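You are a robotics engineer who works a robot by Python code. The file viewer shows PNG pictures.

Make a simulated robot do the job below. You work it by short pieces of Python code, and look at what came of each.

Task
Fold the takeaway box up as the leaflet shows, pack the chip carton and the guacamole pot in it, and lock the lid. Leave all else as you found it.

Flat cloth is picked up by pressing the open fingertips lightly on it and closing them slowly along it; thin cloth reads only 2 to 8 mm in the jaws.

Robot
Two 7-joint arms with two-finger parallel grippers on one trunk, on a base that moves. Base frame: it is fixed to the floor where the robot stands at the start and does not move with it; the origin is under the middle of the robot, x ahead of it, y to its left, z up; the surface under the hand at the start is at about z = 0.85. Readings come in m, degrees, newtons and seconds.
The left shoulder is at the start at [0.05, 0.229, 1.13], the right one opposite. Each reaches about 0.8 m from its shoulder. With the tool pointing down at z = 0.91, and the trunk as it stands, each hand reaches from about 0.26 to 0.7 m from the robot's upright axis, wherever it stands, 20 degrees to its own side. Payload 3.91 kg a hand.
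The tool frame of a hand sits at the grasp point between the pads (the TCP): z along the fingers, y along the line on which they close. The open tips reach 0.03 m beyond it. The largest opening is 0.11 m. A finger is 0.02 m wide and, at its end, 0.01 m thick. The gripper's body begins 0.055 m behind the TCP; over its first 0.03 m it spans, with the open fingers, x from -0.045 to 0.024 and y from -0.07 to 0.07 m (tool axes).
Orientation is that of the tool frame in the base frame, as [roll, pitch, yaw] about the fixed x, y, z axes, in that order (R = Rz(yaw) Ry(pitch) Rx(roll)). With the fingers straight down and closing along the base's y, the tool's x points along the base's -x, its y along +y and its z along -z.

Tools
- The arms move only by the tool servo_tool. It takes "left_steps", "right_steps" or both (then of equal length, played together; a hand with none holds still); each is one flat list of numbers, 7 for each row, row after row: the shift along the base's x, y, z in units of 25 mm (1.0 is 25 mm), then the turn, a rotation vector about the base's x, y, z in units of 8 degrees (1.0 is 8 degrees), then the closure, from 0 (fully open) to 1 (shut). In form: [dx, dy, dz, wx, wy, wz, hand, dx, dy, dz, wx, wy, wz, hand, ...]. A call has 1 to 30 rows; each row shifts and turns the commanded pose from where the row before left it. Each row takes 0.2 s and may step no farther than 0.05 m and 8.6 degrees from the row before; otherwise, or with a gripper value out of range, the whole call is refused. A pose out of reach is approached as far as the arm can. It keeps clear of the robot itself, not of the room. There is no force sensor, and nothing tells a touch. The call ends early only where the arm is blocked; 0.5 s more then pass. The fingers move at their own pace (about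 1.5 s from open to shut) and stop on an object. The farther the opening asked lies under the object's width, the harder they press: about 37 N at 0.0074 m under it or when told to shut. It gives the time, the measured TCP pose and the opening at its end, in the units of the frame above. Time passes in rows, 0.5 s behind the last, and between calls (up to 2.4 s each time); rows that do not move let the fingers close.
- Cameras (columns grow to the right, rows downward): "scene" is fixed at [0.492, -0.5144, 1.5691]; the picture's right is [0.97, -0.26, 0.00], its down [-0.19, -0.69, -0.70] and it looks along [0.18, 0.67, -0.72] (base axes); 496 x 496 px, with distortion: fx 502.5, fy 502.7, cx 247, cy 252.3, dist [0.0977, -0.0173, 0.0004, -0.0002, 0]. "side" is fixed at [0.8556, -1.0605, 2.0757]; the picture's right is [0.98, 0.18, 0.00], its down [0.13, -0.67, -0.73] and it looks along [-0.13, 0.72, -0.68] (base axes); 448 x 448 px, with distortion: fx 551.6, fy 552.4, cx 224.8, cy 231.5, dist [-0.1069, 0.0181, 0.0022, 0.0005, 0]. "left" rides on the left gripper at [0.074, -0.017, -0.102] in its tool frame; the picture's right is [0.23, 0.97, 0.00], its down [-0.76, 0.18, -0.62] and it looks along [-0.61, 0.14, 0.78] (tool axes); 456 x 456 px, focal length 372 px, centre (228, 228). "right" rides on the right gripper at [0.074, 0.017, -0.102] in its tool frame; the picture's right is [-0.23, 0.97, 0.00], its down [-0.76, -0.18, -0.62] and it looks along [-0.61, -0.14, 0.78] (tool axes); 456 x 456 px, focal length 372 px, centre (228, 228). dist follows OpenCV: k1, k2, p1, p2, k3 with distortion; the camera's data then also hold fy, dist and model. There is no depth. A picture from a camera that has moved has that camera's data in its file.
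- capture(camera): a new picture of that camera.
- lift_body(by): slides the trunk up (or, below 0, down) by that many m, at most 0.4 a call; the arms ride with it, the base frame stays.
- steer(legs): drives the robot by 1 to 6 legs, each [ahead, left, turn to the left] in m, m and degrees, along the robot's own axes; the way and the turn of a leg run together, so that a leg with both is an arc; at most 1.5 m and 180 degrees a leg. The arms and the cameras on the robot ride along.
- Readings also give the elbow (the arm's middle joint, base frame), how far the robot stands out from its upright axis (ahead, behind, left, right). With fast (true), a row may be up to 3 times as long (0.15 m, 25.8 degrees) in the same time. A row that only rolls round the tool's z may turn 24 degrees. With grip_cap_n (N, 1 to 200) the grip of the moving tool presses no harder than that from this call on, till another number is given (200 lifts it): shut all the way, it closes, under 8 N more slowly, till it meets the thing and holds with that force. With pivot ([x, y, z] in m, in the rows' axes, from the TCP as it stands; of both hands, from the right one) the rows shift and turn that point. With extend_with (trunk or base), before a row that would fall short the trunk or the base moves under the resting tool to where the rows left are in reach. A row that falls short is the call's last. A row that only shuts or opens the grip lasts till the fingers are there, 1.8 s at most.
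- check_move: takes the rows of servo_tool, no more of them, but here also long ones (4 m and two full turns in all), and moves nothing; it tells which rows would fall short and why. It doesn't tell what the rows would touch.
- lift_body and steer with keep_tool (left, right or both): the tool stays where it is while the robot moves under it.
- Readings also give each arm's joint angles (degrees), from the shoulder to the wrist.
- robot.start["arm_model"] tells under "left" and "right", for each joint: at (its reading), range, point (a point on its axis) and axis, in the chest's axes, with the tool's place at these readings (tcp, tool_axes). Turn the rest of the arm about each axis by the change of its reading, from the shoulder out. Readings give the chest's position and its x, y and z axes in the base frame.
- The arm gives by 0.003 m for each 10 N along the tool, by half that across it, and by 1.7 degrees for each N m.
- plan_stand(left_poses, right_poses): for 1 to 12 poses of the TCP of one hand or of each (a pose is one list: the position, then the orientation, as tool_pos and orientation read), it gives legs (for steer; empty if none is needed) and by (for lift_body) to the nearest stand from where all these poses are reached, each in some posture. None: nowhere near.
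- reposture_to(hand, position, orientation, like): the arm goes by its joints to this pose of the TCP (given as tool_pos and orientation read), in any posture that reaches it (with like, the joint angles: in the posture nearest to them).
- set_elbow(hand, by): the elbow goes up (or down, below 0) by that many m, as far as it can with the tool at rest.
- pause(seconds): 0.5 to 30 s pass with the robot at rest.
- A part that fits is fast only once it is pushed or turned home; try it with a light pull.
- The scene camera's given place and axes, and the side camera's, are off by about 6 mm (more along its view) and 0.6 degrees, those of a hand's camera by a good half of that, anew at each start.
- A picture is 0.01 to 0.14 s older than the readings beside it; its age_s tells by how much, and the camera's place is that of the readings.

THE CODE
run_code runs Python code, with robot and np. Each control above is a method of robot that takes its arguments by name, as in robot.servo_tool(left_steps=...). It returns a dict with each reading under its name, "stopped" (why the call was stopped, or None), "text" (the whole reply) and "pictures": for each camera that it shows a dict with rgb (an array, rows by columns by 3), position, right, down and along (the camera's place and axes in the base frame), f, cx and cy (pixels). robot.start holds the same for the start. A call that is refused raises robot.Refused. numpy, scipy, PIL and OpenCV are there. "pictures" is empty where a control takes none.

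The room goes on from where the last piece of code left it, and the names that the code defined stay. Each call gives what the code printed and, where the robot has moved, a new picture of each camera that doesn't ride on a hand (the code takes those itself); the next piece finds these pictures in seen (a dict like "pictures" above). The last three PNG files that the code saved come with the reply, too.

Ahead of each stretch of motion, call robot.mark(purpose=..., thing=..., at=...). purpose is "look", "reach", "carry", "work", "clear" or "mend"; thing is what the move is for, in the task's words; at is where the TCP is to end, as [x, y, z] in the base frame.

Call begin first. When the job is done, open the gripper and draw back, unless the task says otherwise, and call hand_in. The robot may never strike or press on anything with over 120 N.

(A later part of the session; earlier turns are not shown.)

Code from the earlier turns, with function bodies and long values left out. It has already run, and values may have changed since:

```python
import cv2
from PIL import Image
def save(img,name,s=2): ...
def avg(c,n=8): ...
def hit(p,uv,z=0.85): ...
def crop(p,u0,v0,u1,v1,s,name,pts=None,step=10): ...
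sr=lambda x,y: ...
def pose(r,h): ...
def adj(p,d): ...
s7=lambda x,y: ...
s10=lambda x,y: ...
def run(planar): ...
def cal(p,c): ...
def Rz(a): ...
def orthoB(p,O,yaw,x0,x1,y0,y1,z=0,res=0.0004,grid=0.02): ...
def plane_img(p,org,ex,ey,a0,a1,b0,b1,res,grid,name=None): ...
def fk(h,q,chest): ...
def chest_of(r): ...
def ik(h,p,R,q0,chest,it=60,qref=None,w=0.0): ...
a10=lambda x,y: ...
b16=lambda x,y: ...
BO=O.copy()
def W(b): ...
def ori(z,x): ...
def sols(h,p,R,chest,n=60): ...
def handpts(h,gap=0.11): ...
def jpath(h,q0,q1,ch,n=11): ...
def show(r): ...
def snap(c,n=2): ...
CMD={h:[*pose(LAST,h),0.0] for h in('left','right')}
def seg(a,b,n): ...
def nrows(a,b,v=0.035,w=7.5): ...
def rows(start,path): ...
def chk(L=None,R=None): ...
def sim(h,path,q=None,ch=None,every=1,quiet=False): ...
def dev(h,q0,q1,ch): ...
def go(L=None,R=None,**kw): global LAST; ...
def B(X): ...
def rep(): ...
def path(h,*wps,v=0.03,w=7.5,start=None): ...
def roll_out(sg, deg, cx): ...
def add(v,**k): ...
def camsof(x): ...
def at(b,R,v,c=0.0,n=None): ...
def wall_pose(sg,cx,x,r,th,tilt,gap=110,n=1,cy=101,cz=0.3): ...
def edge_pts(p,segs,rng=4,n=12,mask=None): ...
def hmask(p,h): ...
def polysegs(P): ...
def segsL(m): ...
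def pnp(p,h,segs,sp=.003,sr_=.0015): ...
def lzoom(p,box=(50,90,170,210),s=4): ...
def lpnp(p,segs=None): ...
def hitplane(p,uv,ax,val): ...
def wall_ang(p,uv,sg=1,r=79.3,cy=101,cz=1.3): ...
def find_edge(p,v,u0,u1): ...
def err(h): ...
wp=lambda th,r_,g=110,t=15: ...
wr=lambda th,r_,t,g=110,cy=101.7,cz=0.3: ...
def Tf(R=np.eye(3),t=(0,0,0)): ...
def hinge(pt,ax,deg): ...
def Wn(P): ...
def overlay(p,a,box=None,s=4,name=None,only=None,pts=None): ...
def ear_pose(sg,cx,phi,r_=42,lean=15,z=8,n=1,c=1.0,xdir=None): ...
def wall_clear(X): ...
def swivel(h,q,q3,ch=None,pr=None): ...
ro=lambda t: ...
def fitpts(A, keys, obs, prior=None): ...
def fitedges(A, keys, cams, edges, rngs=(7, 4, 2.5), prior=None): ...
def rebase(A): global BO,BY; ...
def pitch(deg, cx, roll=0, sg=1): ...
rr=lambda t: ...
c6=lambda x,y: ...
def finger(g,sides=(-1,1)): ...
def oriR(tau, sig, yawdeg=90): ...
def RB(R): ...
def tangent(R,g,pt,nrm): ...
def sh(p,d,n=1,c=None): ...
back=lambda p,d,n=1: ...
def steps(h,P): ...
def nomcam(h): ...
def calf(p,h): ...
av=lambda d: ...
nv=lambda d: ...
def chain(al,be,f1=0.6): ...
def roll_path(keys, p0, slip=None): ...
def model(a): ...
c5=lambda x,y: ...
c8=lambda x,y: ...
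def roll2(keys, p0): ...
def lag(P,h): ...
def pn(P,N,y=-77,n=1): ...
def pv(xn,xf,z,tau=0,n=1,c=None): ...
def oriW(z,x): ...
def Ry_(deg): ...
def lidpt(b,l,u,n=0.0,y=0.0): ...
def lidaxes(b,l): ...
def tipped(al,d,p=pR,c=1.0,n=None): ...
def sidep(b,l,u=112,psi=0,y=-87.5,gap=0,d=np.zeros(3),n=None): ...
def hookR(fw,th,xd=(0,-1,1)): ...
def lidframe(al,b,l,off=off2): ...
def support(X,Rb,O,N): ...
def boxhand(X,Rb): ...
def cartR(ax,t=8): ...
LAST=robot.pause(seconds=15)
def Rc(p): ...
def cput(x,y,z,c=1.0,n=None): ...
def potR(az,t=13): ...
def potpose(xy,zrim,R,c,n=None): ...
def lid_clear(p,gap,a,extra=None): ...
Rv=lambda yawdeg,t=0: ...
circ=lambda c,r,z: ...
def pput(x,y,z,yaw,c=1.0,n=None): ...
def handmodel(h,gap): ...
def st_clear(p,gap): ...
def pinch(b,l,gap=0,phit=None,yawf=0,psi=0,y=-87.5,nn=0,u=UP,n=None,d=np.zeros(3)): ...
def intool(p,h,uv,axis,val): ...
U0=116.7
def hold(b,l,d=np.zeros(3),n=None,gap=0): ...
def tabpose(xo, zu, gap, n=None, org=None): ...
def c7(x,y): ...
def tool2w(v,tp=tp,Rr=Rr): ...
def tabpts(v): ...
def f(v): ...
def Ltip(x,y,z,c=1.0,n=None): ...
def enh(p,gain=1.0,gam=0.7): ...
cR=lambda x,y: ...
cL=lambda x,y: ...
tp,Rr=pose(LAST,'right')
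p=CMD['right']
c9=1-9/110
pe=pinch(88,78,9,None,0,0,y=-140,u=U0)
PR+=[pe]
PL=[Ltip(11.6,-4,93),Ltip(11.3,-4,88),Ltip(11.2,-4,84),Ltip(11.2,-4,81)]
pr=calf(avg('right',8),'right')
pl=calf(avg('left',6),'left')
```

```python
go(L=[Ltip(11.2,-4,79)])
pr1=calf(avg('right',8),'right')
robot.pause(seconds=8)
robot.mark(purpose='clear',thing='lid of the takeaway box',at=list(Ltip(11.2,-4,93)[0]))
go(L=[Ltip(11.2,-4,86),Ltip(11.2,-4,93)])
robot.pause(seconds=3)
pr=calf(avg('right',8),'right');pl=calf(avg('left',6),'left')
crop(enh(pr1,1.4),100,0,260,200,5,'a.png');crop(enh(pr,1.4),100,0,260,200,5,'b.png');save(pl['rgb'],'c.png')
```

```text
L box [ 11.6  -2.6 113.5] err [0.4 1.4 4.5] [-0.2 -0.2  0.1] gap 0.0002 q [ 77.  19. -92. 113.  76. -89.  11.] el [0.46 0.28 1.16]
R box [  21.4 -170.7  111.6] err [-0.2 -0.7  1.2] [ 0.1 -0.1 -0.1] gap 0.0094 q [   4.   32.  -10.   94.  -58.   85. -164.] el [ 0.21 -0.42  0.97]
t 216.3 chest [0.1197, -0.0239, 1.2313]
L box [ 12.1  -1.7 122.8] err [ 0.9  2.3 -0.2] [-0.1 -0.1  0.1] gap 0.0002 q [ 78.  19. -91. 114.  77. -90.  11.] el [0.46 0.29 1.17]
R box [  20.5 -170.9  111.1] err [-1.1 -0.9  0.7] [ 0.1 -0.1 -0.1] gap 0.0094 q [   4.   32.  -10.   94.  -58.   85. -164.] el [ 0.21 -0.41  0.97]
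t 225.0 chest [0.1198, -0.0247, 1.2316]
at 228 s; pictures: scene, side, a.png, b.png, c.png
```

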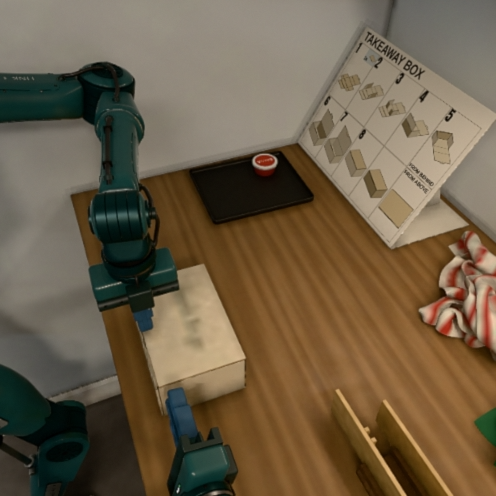

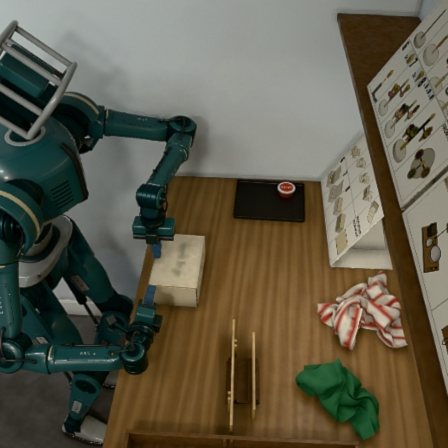

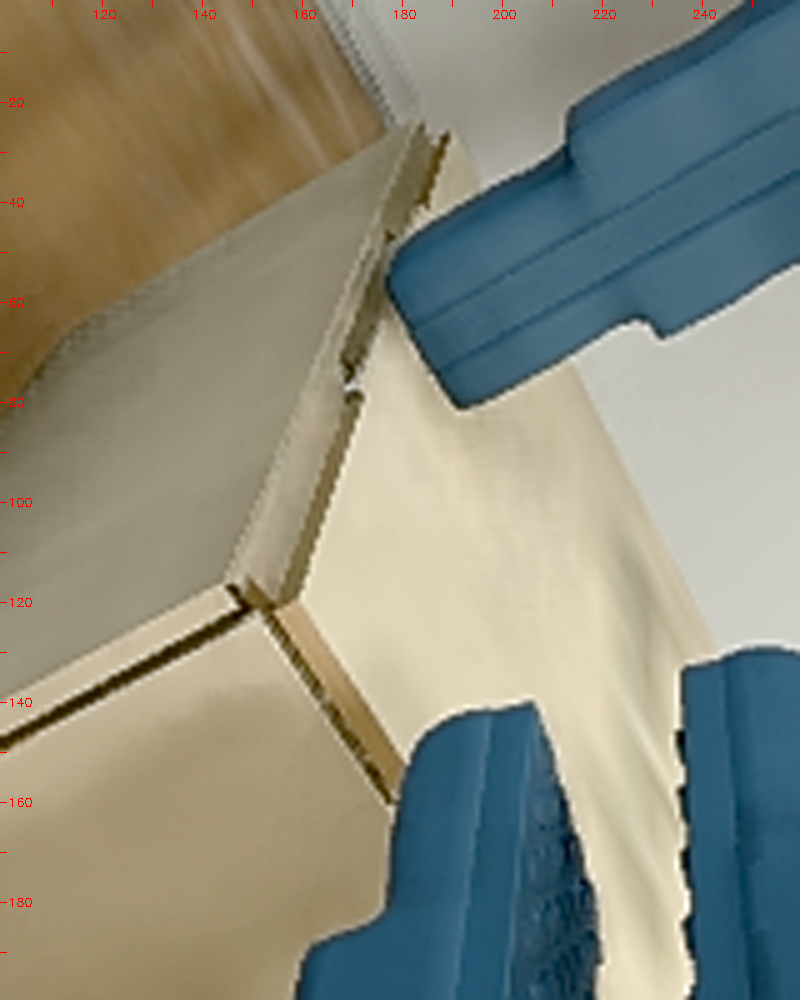

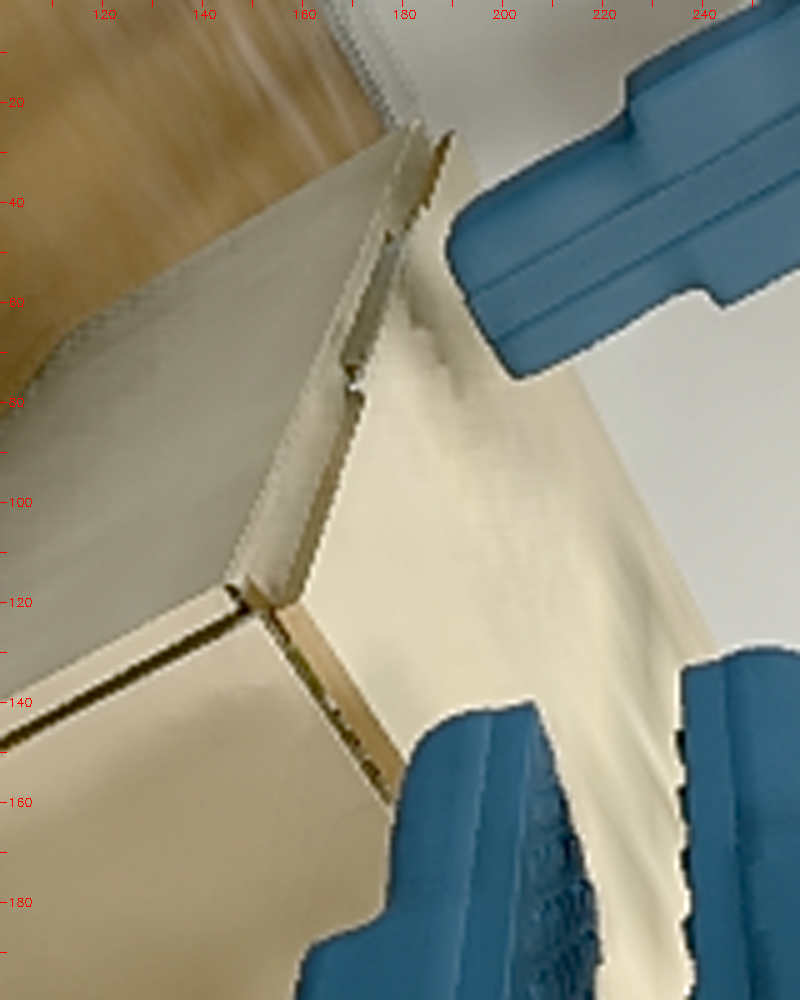

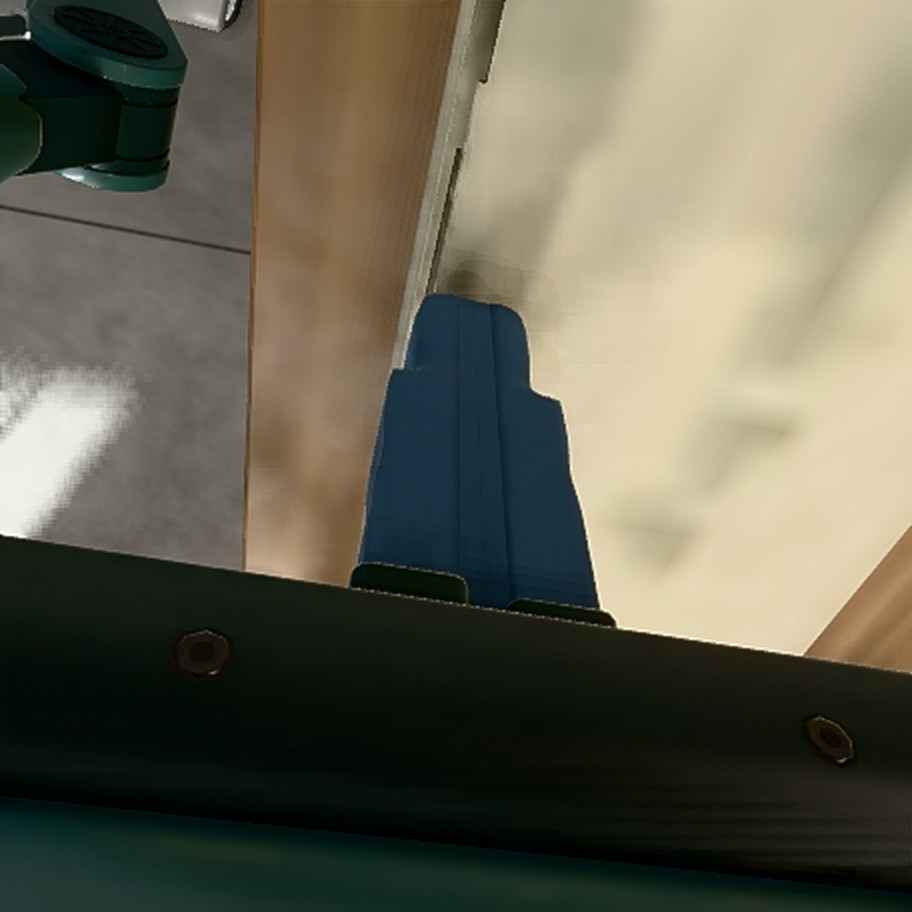

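```python
p=CMD['right'];pe=pinch(88,62,110,None,0,0,y=-185,u=U0,d=np.array([-10,0,25.]))
PR=path('right',pe+[4]);PL=path('left',Ltip(11,10,190,0.0,4))
for q_ in PL: q_[2]=0.0
PL[0][2]=1.0
for i,q_ in enumerate(PR): q_[2]=0.0 if i>=1 else CMD['right'][2]
q=sim('left',PL,every=3);c=chk(L=PL,R=PR)
if 'every row is in reach' in c['text']:
    robot.mark(purpose='clear',thing='takeaway box',at=list(PL[-1][0]))
    go(L=PL,R=PR)
    robot.pause(seconds=8)
    pr=calf(avg('right',6),'right');pl=calf(avg('left',6),'left');ps=cal(avg('scene',8),'scene');pd=cal(avg('side',8),'side')
    save(pl['rgb'],'a.png');save(enh(pr,1.3)['rgb'],'b.png')
    s0=robot.start['pictures'];Image.fromarray(cv2.resize(np.hstack([s0['side']['rgb'],pd['rgb']]),None,fx=1.6,fy=1.6,interpolation=cv2.INTER_CUBIC)).save('c.png')
```

```text
0 [ 80.  19. -89. 115.  81. -92.  11.] e0.000 [0.47 0.29 1.18] wall 0.16
   3 [ 87.  21. -81. 117.  91. -98.  12.] e0.000 [0.47 0.29 1.22] wall 0.15
every row is in reach
L box [ 11.4  10.7 220.8] err [0.4 0.7 0.8] [-0.1  0.1  0.2] gap 0.0776 q [ 87.  21. -81. 117.  91. -98.  12.] el [0.47 0.3  1.22]
R box [  22.6 -215.9  165.2] err [-1.2 -0.9 -0.3] [-0.   0.1 -0.2] gap 0.0877 q [   6.   41.   -7.   97.  -49.   86. -143.] el [ 0.21 -0.46  1.  ]
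t 229.3 chest [0.1199, -0.0251, 1.2311]
at 237 s; pictures: scene, side, a.png, b.png, c.png
```

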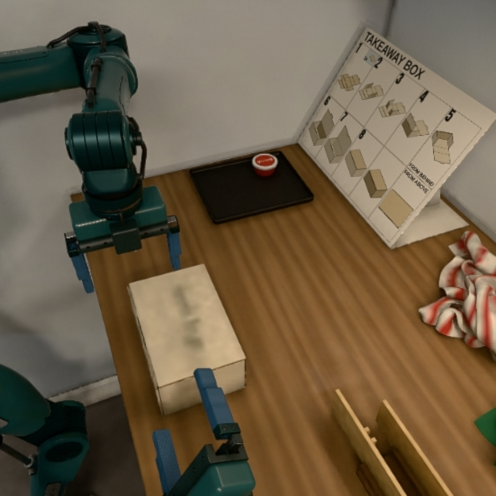

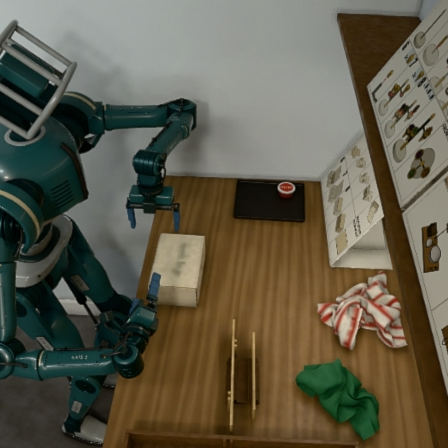

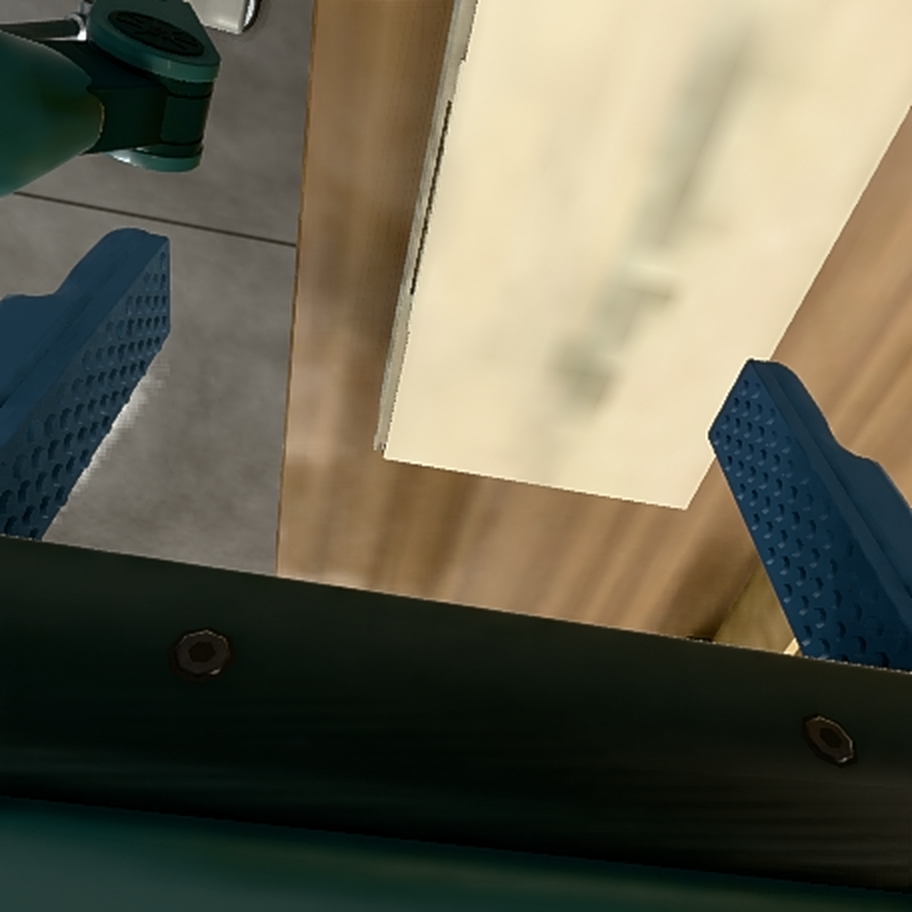

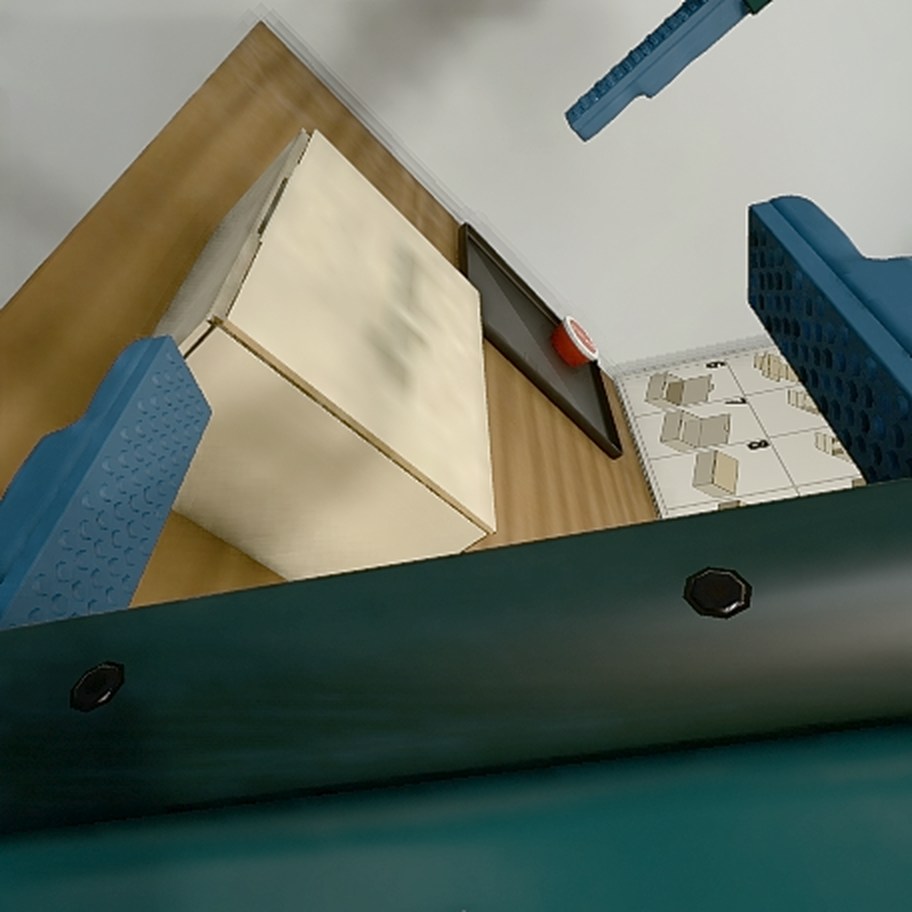

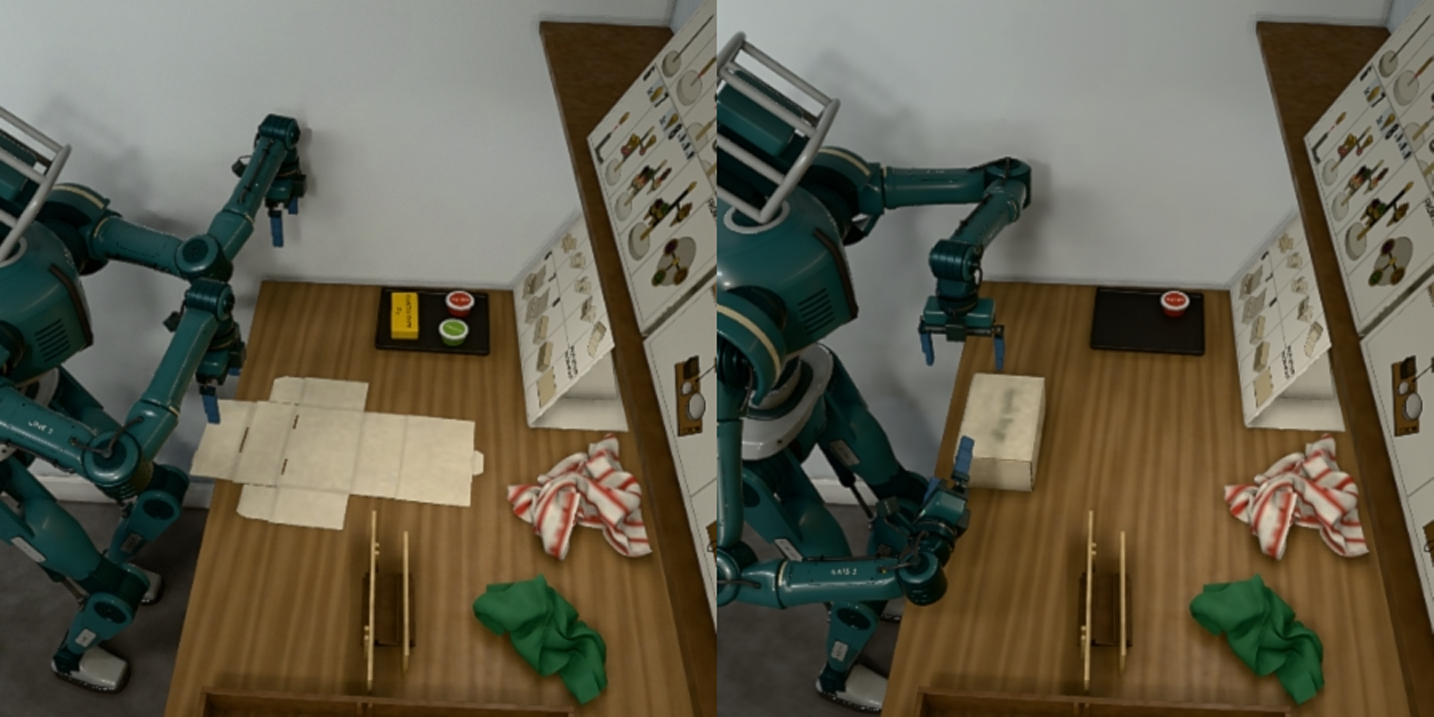

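Request:
hand_in()

```text
Handed in.
```

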